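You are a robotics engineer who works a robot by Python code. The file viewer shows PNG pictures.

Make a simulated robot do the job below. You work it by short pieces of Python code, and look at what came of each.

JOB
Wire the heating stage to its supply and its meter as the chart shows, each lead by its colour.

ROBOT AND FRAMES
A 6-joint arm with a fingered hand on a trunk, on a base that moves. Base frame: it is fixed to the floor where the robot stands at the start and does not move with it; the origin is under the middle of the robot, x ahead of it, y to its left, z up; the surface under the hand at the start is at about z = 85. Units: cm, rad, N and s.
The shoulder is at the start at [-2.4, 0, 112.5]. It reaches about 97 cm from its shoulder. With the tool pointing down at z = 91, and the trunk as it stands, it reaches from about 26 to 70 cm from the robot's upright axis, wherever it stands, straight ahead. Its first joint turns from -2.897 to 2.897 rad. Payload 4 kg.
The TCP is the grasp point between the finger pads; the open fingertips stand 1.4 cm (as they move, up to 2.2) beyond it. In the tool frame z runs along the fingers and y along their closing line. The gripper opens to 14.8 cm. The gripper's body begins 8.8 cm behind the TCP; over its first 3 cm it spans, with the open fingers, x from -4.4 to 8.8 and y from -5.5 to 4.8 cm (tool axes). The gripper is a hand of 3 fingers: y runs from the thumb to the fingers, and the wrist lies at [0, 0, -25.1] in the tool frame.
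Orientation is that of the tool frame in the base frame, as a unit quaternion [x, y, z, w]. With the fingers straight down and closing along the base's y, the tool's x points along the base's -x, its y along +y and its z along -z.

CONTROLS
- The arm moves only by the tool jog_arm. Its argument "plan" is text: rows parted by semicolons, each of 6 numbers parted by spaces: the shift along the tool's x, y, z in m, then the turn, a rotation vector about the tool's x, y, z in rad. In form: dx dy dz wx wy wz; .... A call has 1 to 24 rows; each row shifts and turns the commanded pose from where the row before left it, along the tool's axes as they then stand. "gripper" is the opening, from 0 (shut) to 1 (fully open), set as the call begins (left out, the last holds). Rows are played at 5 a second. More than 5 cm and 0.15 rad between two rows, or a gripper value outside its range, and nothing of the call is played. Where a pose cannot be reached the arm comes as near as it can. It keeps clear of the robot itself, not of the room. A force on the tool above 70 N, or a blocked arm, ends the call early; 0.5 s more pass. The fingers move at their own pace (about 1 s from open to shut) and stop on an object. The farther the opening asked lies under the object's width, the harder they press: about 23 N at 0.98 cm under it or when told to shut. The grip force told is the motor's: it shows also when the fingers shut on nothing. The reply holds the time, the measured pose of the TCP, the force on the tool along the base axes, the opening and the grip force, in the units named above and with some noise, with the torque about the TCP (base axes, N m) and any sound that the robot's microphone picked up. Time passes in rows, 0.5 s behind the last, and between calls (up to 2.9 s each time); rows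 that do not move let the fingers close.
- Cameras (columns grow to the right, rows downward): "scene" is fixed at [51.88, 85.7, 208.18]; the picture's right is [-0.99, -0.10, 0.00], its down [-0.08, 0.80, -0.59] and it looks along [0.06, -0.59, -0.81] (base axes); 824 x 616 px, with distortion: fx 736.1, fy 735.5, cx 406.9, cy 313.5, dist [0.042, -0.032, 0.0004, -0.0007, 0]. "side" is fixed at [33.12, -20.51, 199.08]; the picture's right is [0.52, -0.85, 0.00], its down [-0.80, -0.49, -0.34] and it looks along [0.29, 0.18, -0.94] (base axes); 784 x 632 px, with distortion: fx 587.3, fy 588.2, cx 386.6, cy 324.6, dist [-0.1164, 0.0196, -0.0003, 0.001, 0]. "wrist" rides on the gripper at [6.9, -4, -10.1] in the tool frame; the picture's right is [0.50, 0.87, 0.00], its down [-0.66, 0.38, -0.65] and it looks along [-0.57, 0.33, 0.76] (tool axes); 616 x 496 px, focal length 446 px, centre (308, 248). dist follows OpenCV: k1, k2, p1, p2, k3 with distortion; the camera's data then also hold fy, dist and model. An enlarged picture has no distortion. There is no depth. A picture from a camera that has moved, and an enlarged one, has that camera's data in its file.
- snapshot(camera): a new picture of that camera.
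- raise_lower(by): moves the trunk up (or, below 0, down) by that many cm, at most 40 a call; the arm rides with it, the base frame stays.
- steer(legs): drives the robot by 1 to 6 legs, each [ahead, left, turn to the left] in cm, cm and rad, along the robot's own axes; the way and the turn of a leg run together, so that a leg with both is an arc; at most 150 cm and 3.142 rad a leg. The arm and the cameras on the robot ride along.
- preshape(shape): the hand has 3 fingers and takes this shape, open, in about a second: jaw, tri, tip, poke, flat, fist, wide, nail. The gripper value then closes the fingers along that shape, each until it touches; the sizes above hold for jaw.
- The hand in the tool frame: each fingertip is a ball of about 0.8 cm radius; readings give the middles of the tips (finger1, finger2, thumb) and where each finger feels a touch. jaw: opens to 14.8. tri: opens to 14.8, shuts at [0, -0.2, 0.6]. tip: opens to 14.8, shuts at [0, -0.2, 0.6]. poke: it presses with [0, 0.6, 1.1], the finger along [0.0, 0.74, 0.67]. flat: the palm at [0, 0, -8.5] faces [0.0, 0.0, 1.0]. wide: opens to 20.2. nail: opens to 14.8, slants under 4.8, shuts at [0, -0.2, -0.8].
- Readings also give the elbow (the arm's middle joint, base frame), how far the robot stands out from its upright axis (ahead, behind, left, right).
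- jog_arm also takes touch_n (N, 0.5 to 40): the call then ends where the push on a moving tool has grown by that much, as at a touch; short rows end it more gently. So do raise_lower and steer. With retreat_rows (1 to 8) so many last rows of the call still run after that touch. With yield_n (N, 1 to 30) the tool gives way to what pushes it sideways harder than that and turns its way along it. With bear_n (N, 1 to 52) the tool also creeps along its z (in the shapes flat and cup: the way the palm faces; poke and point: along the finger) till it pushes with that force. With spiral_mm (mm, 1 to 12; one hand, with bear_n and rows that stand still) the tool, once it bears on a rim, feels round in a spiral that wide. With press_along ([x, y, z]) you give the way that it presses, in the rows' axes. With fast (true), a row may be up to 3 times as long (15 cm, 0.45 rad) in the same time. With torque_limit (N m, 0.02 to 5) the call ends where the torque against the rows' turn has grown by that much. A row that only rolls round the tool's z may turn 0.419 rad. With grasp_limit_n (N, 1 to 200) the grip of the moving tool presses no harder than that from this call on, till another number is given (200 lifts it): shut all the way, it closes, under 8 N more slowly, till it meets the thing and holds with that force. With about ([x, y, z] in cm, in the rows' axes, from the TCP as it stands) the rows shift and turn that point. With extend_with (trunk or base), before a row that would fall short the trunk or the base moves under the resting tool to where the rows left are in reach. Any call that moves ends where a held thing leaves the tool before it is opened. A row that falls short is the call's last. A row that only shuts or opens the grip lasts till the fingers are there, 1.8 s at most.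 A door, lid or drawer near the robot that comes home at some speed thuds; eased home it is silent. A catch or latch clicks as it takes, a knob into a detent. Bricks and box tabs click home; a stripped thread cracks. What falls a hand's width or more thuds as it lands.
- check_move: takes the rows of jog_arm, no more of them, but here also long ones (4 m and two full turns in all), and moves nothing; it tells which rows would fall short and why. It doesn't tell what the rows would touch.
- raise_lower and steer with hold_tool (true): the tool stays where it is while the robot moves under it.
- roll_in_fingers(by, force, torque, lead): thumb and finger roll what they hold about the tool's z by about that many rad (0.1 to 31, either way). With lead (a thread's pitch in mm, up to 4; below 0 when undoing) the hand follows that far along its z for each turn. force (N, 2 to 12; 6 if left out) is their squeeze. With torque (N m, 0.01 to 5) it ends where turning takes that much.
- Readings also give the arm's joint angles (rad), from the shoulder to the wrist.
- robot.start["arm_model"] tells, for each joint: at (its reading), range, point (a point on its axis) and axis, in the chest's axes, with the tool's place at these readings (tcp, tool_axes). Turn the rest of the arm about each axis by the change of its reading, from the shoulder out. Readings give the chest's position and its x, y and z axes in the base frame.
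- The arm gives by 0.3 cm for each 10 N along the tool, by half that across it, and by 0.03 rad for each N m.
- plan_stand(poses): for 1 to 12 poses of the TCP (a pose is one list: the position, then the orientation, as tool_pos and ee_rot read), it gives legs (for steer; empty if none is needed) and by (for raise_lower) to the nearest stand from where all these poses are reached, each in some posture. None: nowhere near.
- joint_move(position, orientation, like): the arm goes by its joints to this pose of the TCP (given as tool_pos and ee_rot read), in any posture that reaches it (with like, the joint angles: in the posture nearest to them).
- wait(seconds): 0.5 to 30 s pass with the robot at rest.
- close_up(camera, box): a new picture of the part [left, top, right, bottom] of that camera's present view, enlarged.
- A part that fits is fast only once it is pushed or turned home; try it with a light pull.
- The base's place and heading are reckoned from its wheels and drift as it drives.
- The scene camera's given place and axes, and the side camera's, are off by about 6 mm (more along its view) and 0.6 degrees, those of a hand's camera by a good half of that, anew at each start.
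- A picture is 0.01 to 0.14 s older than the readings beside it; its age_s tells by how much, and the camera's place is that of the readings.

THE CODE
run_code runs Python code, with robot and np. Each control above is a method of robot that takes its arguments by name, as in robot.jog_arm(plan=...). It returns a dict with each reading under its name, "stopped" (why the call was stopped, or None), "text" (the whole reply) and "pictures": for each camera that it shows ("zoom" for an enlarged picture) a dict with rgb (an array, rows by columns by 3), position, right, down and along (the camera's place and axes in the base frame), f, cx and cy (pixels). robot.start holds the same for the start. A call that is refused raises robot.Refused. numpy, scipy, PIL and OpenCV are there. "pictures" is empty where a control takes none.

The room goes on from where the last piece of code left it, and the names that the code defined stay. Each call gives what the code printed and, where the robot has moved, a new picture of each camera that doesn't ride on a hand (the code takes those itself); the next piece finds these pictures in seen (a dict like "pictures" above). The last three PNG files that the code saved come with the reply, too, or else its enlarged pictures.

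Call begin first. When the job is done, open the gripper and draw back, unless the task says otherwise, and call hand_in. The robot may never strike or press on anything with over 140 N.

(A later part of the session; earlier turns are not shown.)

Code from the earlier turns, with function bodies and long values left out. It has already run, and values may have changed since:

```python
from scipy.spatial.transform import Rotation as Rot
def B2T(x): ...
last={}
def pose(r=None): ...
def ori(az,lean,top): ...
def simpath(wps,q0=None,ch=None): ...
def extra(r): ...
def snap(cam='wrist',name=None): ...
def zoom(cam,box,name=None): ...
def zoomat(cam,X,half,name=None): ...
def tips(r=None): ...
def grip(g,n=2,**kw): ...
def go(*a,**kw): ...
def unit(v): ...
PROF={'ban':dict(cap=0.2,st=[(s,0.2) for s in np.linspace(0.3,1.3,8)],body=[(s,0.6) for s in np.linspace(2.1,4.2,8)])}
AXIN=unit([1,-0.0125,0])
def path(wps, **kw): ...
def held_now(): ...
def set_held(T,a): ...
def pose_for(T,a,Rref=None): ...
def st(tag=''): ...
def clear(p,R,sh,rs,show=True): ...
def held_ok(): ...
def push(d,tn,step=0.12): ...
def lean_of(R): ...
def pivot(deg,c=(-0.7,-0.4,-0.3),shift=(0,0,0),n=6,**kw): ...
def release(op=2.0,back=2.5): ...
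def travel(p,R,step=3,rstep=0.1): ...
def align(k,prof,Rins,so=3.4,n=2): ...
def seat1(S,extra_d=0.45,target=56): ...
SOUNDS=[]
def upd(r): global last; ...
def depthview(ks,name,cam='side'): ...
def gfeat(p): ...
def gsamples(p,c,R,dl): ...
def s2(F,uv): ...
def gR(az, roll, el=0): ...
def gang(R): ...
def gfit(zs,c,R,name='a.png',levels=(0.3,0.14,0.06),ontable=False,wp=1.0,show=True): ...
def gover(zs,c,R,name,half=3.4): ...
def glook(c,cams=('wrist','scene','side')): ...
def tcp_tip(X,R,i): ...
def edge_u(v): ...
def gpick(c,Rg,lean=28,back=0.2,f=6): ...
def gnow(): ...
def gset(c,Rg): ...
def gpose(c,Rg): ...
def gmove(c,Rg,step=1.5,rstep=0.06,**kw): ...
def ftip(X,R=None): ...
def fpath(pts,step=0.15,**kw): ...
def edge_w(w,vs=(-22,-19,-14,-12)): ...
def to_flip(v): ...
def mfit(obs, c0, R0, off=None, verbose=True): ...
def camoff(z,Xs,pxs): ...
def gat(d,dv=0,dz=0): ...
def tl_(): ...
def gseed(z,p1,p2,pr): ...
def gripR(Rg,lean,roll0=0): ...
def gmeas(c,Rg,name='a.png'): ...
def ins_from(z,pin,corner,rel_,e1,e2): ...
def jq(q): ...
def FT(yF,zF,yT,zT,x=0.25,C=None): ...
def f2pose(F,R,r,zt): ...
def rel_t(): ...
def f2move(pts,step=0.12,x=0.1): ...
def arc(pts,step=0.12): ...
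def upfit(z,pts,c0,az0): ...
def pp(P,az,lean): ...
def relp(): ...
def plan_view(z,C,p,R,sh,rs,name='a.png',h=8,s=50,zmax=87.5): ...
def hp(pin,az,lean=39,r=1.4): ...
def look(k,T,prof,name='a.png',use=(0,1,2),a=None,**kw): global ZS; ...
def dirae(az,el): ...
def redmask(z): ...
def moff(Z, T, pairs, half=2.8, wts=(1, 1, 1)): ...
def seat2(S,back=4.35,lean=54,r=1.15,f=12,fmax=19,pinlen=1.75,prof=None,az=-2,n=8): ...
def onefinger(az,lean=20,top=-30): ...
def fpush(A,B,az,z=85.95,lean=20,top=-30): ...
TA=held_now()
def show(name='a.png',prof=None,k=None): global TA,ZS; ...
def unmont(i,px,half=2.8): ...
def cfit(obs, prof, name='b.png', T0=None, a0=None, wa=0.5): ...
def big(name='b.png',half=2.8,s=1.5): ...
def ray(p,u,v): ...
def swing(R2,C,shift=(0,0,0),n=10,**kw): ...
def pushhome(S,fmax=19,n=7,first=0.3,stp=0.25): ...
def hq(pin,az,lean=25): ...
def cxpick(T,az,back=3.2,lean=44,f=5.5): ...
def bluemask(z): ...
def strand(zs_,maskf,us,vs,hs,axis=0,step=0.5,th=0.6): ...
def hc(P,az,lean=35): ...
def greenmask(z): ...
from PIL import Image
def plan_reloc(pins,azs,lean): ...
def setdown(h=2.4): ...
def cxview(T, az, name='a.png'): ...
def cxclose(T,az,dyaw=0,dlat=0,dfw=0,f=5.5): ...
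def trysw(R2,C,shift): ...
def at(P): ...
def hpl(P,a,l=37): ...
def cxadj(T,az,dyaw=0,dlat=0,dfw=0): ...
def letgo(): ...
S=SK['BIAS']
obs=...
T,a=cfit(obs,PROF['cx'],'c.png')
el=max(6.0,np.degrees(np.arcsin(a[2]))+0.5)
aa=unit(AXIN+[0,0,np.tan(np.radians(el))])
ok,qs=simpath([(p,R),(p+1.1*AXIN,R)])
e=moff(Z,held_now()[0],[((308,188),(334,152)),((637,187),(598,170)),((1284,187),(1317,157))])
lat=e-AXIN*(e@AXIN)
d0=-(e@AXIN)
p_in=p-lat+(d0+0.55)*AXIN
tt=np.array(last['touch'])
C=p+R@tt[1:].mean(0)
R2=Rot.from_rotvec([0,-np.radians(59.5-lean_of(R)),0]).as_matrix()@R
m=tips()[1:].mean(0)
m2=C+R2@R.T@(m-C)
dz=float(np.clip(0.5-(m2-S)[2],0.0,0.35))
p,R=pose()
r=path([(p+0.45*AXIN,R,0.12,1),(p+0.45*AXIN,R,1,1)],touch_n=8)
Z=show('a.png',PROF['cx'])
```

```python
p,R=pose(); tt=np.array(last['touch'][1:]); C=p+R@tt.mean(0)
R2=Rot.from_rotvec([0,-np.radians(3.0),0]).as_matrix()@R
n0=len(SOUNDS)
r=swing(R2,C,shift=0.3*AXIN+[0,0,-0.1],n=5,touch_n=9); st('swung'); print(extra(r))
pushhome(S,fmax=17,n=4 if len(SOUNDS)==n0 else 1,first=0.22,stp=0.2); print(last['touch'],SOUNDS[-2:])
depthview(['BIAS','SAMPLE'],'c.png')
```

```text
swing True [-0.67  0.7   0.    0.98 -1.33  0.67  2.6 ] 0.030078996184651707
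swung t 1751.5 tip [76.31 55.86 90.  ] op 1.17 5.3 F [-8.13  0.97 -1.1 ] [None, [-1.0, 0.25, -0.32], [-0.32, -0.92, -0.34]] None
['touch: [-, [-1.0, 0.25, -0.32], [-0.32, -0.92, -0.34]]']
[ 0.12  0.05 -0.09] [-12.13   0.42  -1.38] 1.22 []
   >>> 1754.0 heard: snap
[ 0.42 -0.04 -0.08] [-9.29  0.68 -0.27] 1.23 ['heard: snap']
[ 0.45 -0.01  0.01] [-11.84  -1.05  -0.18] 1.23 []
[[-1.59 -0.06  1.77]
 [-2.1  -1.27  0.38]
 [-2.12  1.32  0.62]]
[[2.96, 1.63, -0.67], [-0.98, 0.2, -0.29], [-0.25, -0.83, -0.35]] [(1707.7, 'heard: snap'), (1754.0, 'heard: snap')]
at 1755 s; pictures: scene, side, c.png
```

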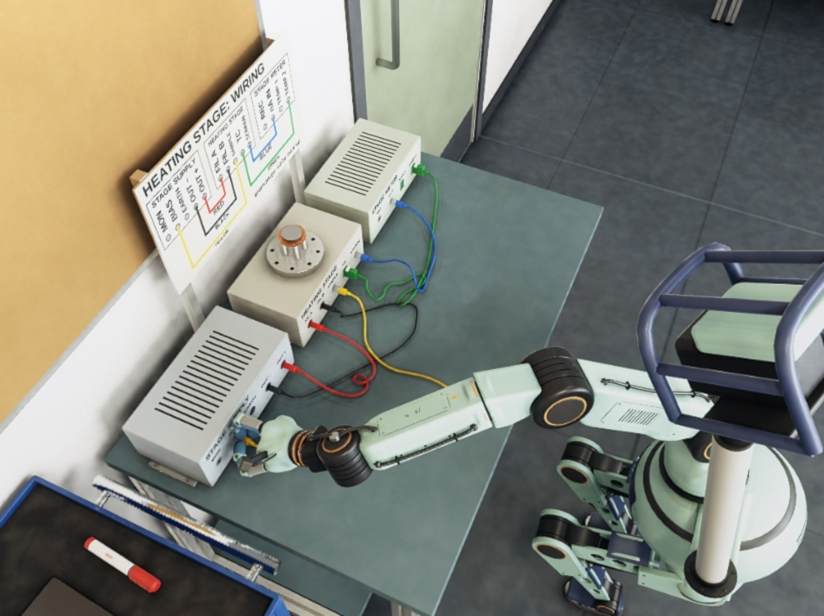

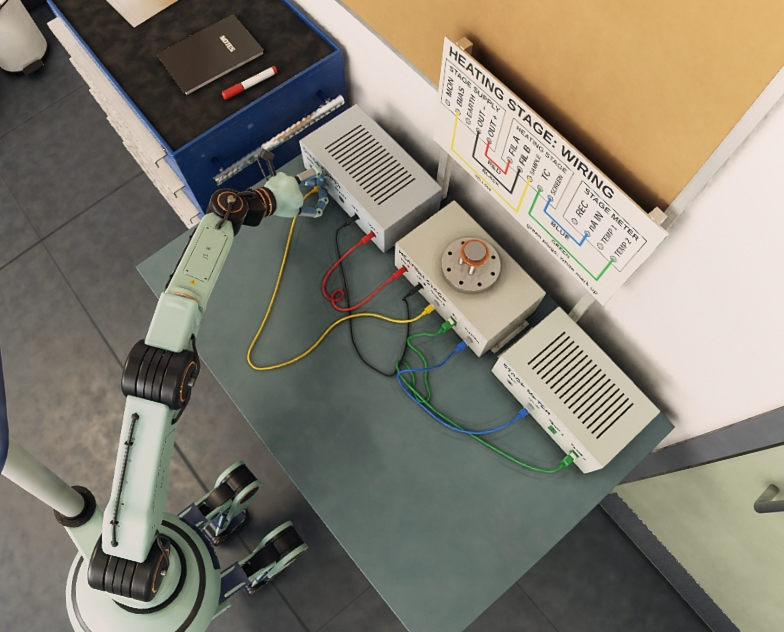

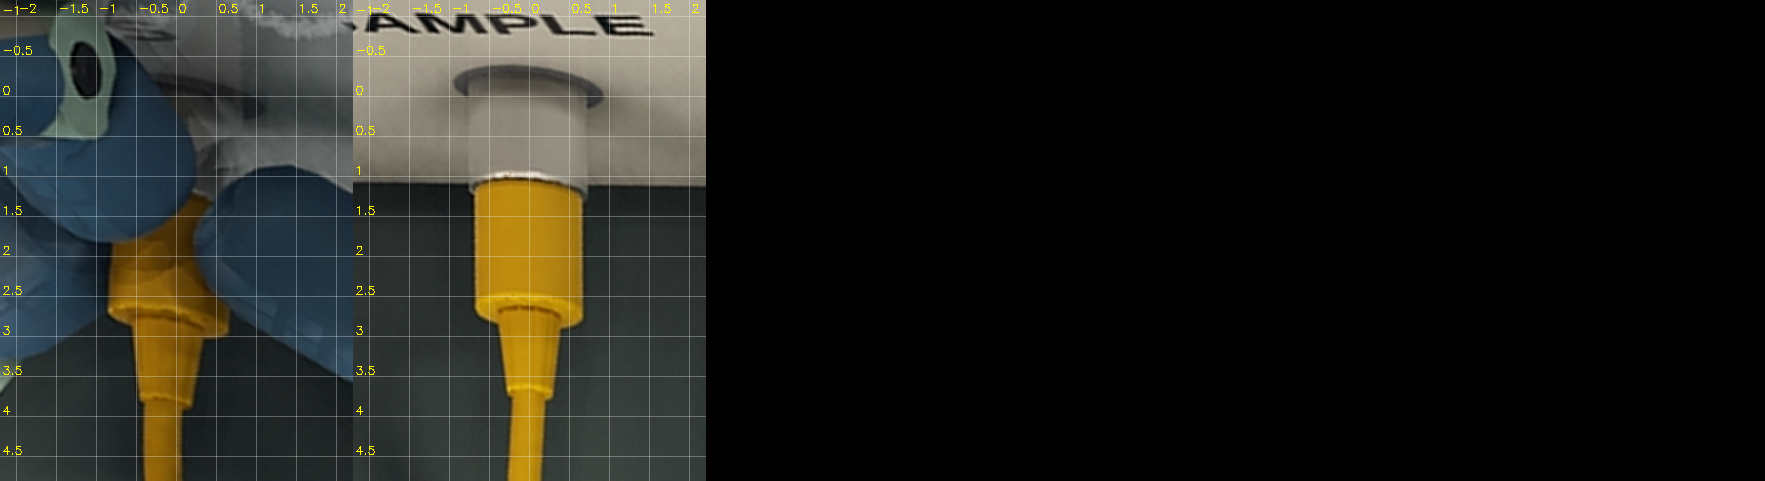

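```python
letgo()
p,R=pose(); W=[(p-1.8*AXIN+[0,0,0.6],R),(p-4*AXIN+[0,0,4.5],R)]
ok,qs=simpath(W); print(ok,qs[-1]); assert ok
r=path([(W[0][0],R,0.4,1),(W[1][0],R,0.6,1)],touch_n=4); print(extra(r),B2T(r['force']))
depthview(['BIAS','SAMPLE','SCREEN','nA'],'c.png')
sc_=zoomat('scene',[68,55,88],12); Image.fromarray(sc_['rgb']).save('b.png'); w=snap('wrist'); Image.fromarray(w['rgb']).save('a.png')
```

```text
[-5.98  1.16  0.3 ]
[] 1.95 [-0.03  0.41  0.  ]
True [-0.74  0.56  0.    1.13 -1.36  0.74  2.63]
[] [0.38 1.71 0.5 ]
at 1761 s; pictures: scene, side, c.png, b.png, a.png
```

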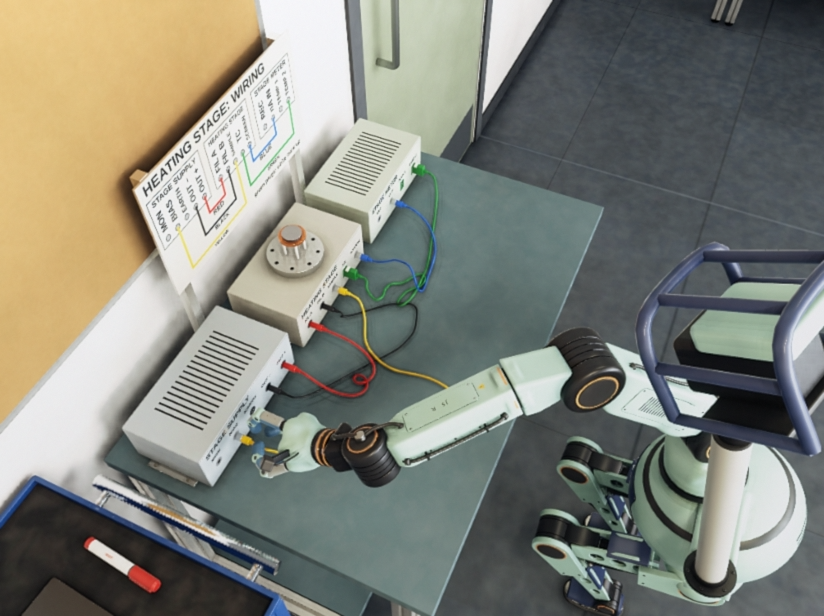

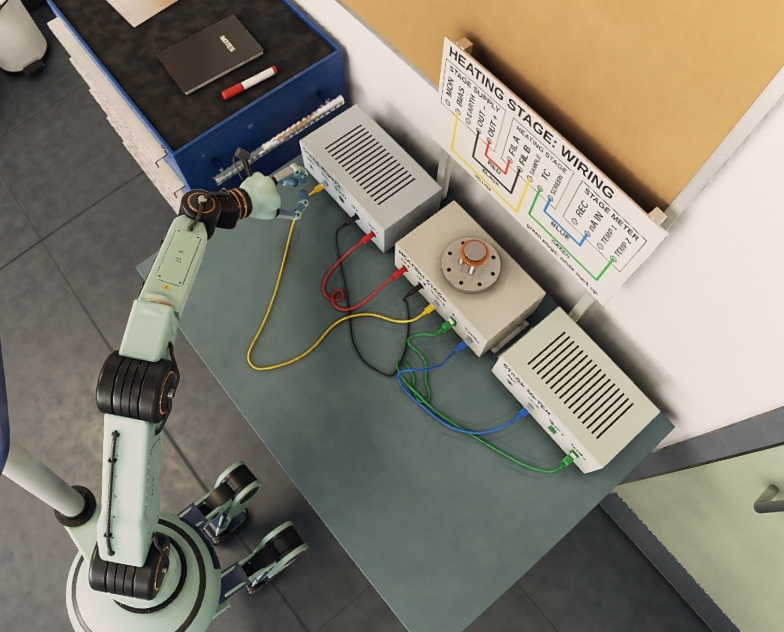

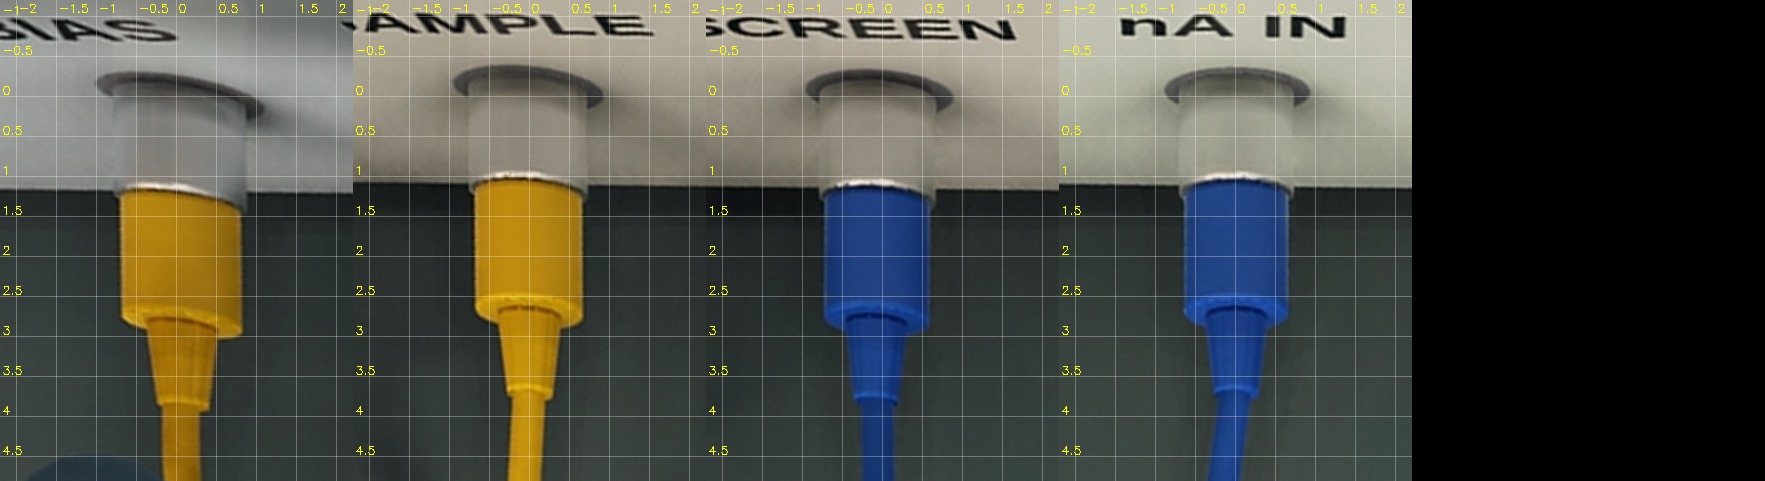

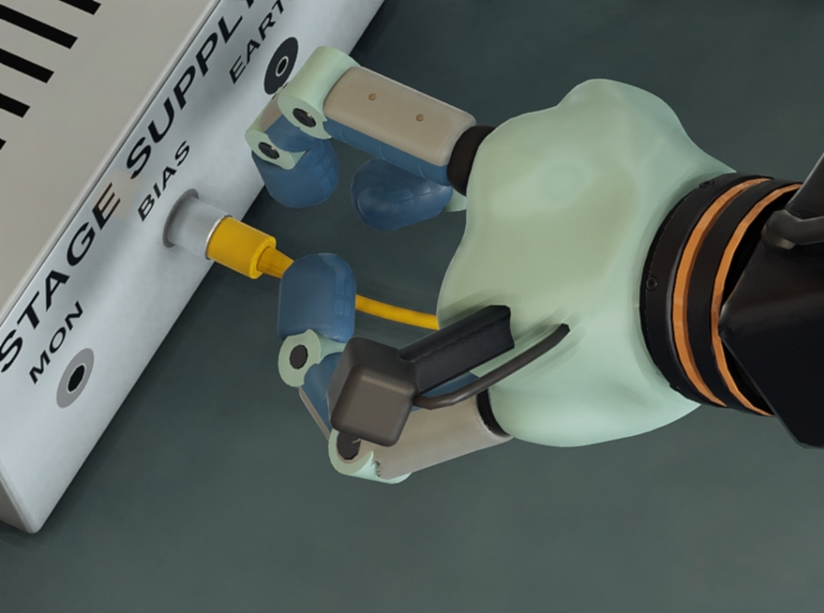

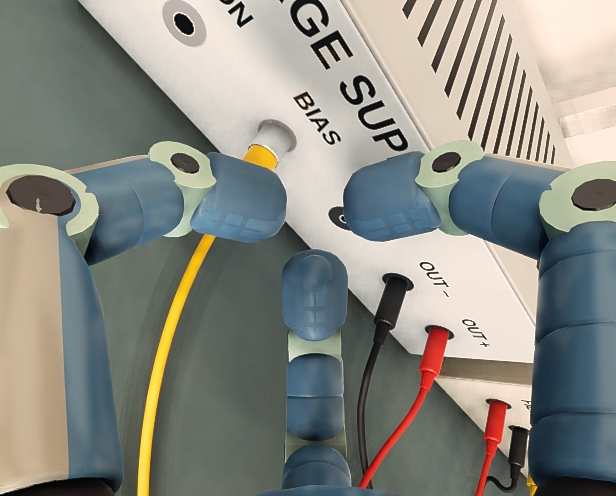

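```python
p,R=pose(); W=[(p+[-5,-1,7],Rot.from_rotvec([0,np.radians(12),0]).as_matrix()@R),(np.array([48,48,108.]),ori(35,30,30)),(np.array([36,44,110.]),ori(50,15,30))]
ok,qs=simpath(W); print(ok,qs[-1],np.abs(np.diff(qs,axis=0)).max()); assert ok
for w_ in W: go(*w_,quiet=True)
grip(1.0,6,grasp_limit_n=200)
r=robot.wait(seconds=3); print(r['text'][:400])
depthview(['OUT-','OUT+','FILA','FILB','TC','T2'],'a.png')
z=zoomat('scene',[76,18,90],52); Image.fromarray(z['rgb']).save('b.png')
z=zoom('scene',[125,30,310,300]); Image.fromarray(z['rgb']).save('c.png'); print(SOUNDS)
```

```text
True [-0.81 -0.11  0.    1.3  -0.15  1.51  0.93] 0.06408073744087872
grip 14.69 0.0 [[7.17, 4.16, 0.62], [-7.07, 4.04, 0.64], [0.03, -8.27, 0.43]] F [ 0.09 -0.14 -0.07] []
t: 1770.0
tool_pos: [47.86, 30.27, 109.88]
ee_rot: [0.853, 0.506, 0.129, -0.005]
force: [0.5, 0.5, 0.3]
mean force: [-0.07, -0.01, -0.09]
wrist_torque: [0.01, -0.02, -0.01]
opening: 14.69
finger_force: 0.0
shape: nail
fingertips: [[7.17, 4.16, 0.62], [-7.07, 4.04, 0.64], [0.03, -8.27, 0.43]]
joint angles: [-0.806, -0.112, 0.0, 1.314, -0.145, 1.51, 0.939]
elbow: [12.29, 13.63, 123.52]
trunk travel 
[(954.6, 'heard: snap'), (1065.7, 'heard: snap'), (1144.5, 'heard: snap'), (1254.5, 'heard: snap'), (1343.8, 'heard: snap'), (1616.0, 'heard: snap'), (1707.7, 'heard: snap'), (1754.0, 'heard: snap')]
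at 1770 s; pictures: scene, side, a.png, b.png, c.png
```

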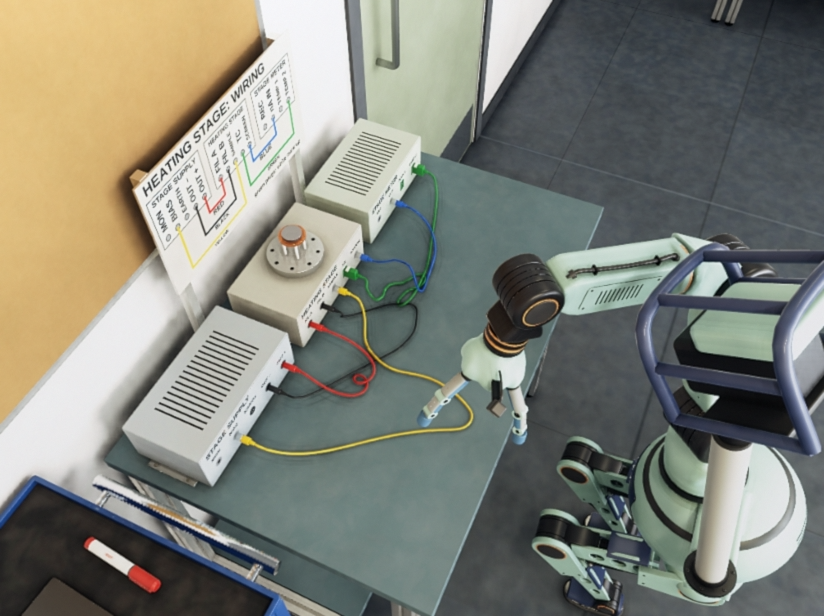

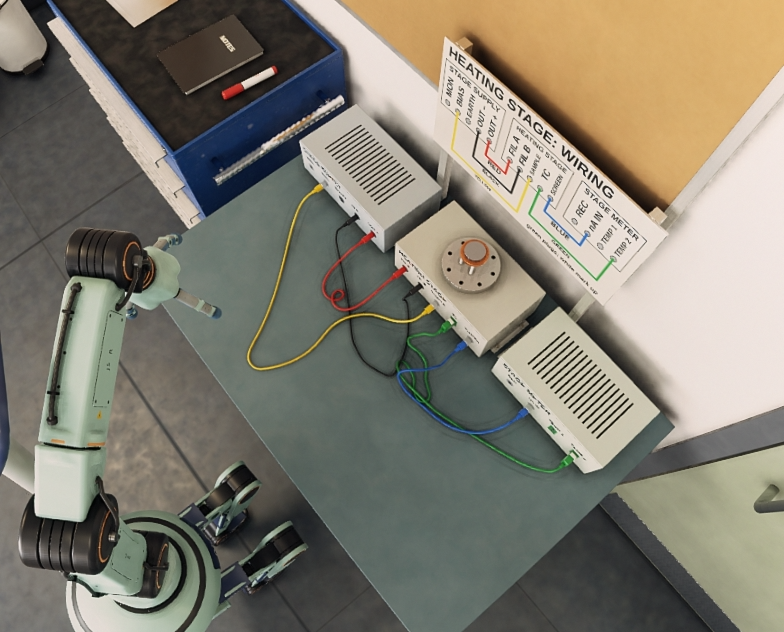

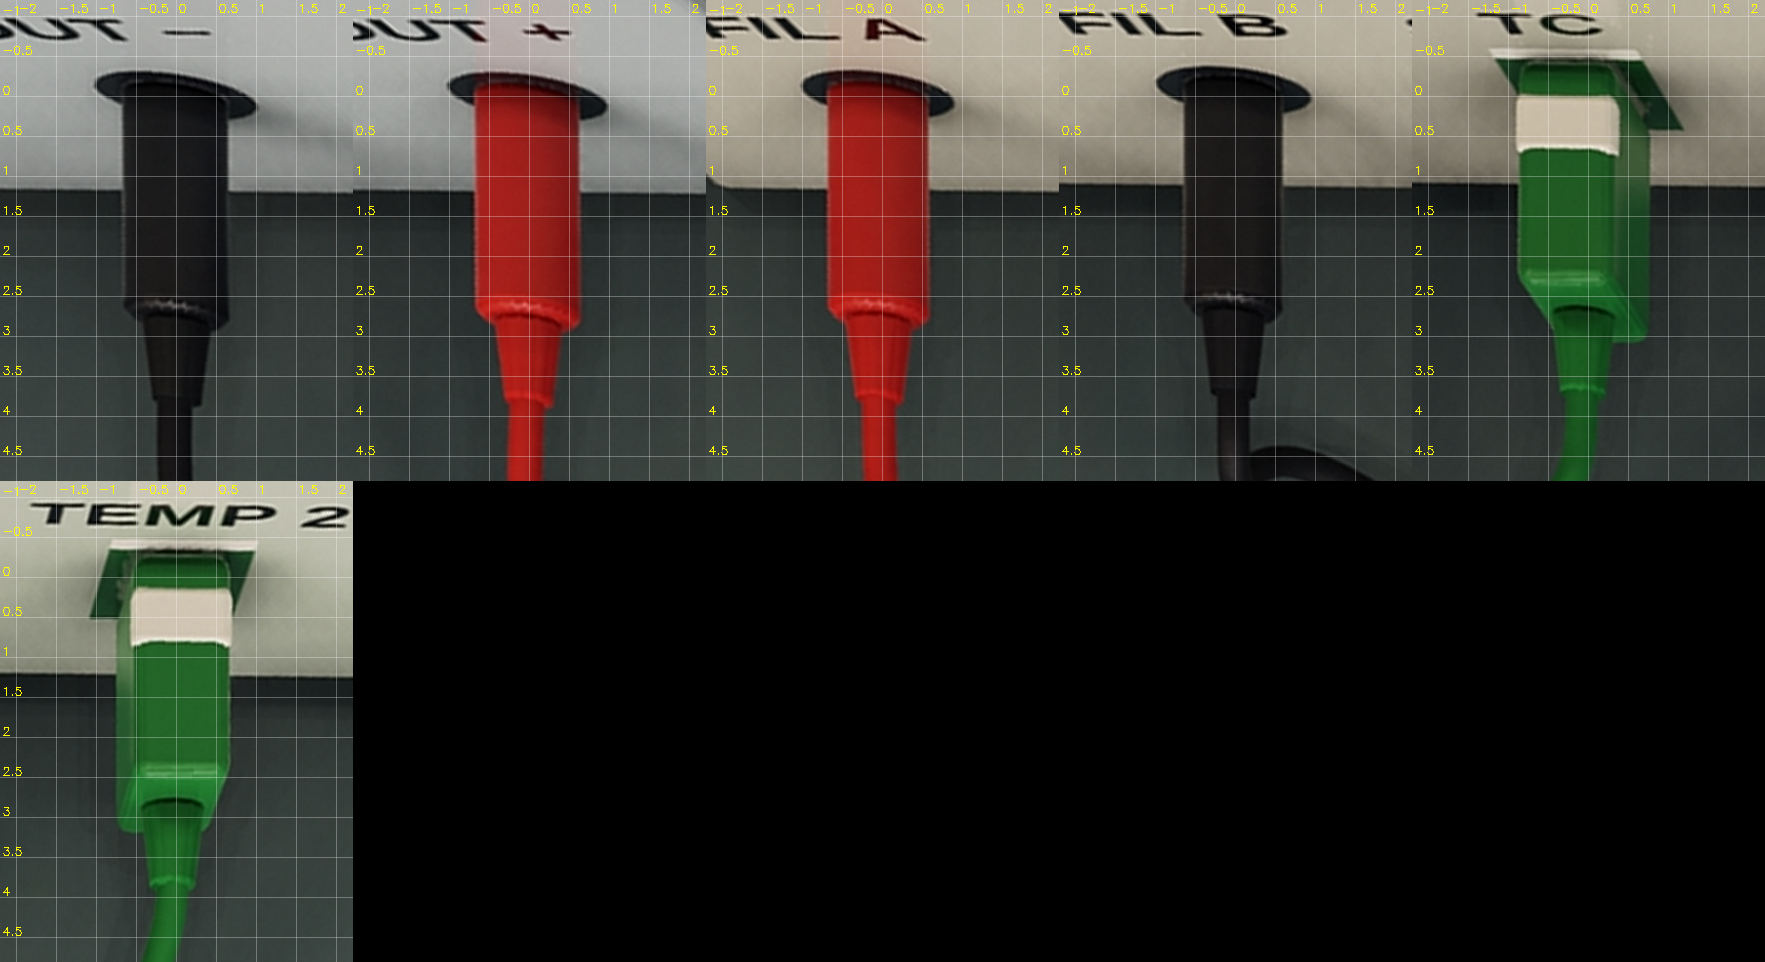

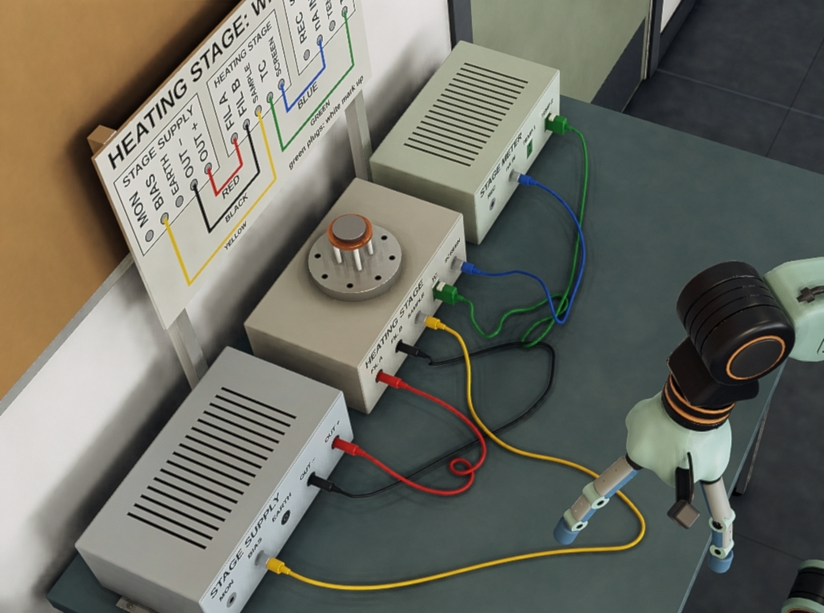

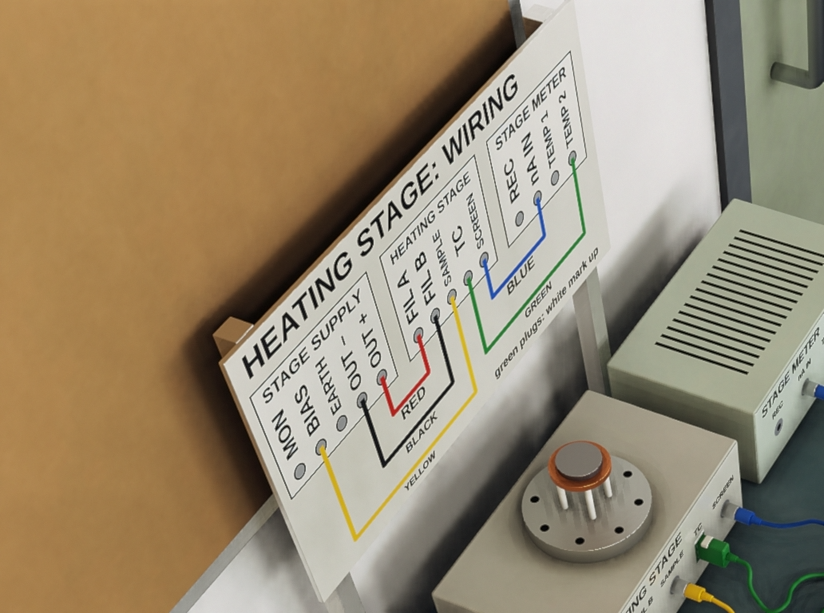

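```python
rows=[]
for c in ['scene','side']:
    a_=robot.start['pictures'][c]['rgb']; b_=snap(c)['rgb']
    d=np.clip(np.abs(a_.astype(int)-b_.astype(int)).max(2)*3,0,255).astype(np.uint8)
    im=np.hstack([a_,np.stack([d]*3,-1)]); Image.fromarray(im).save('a.png' if c=='scene' else 'b.png')
```

```text
at 1770 s; pictures: a.png, b.png
```

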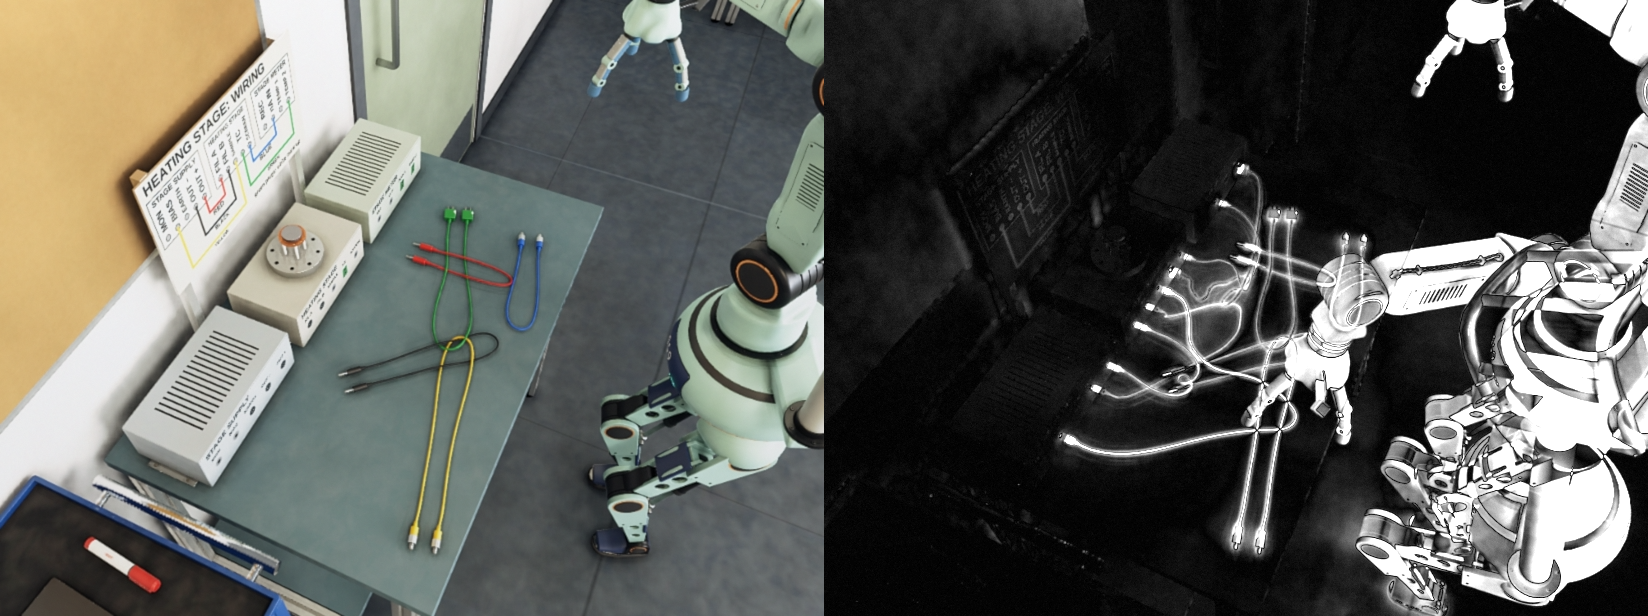

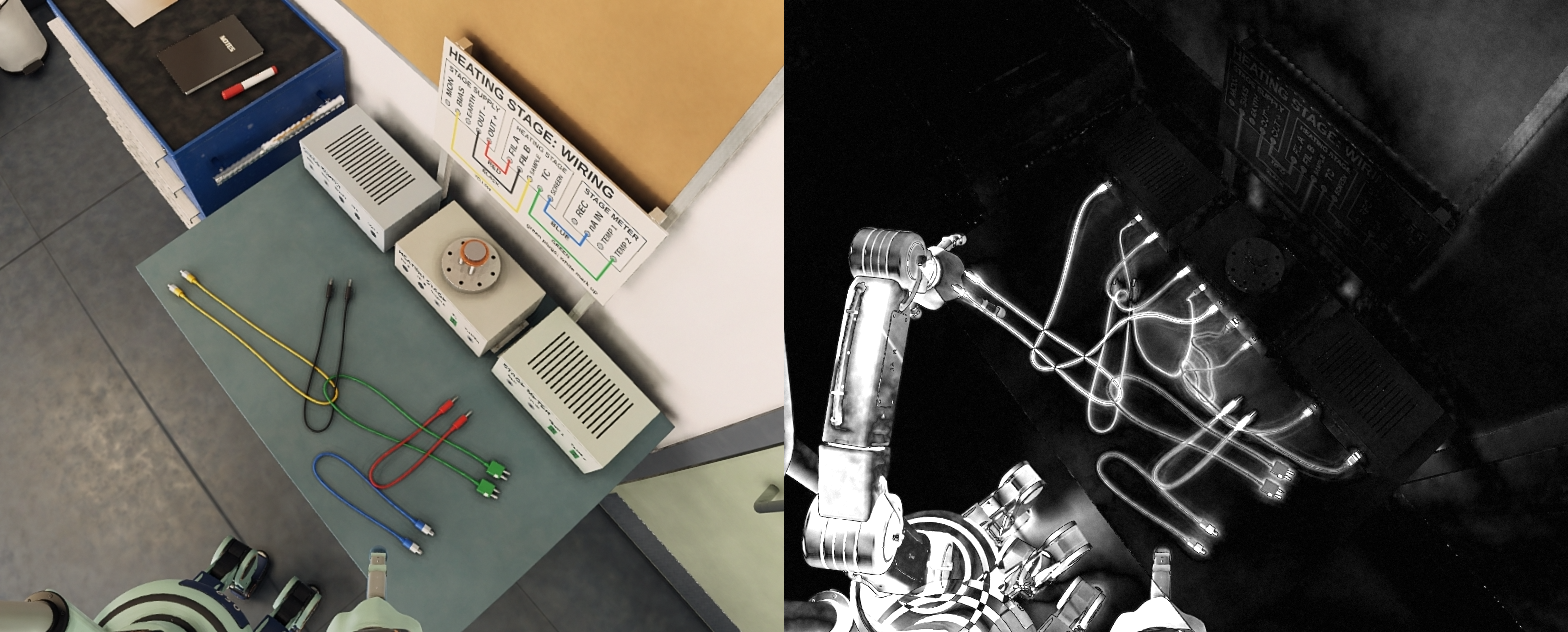

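Request:
hand_in()

```text
Handed in.
```

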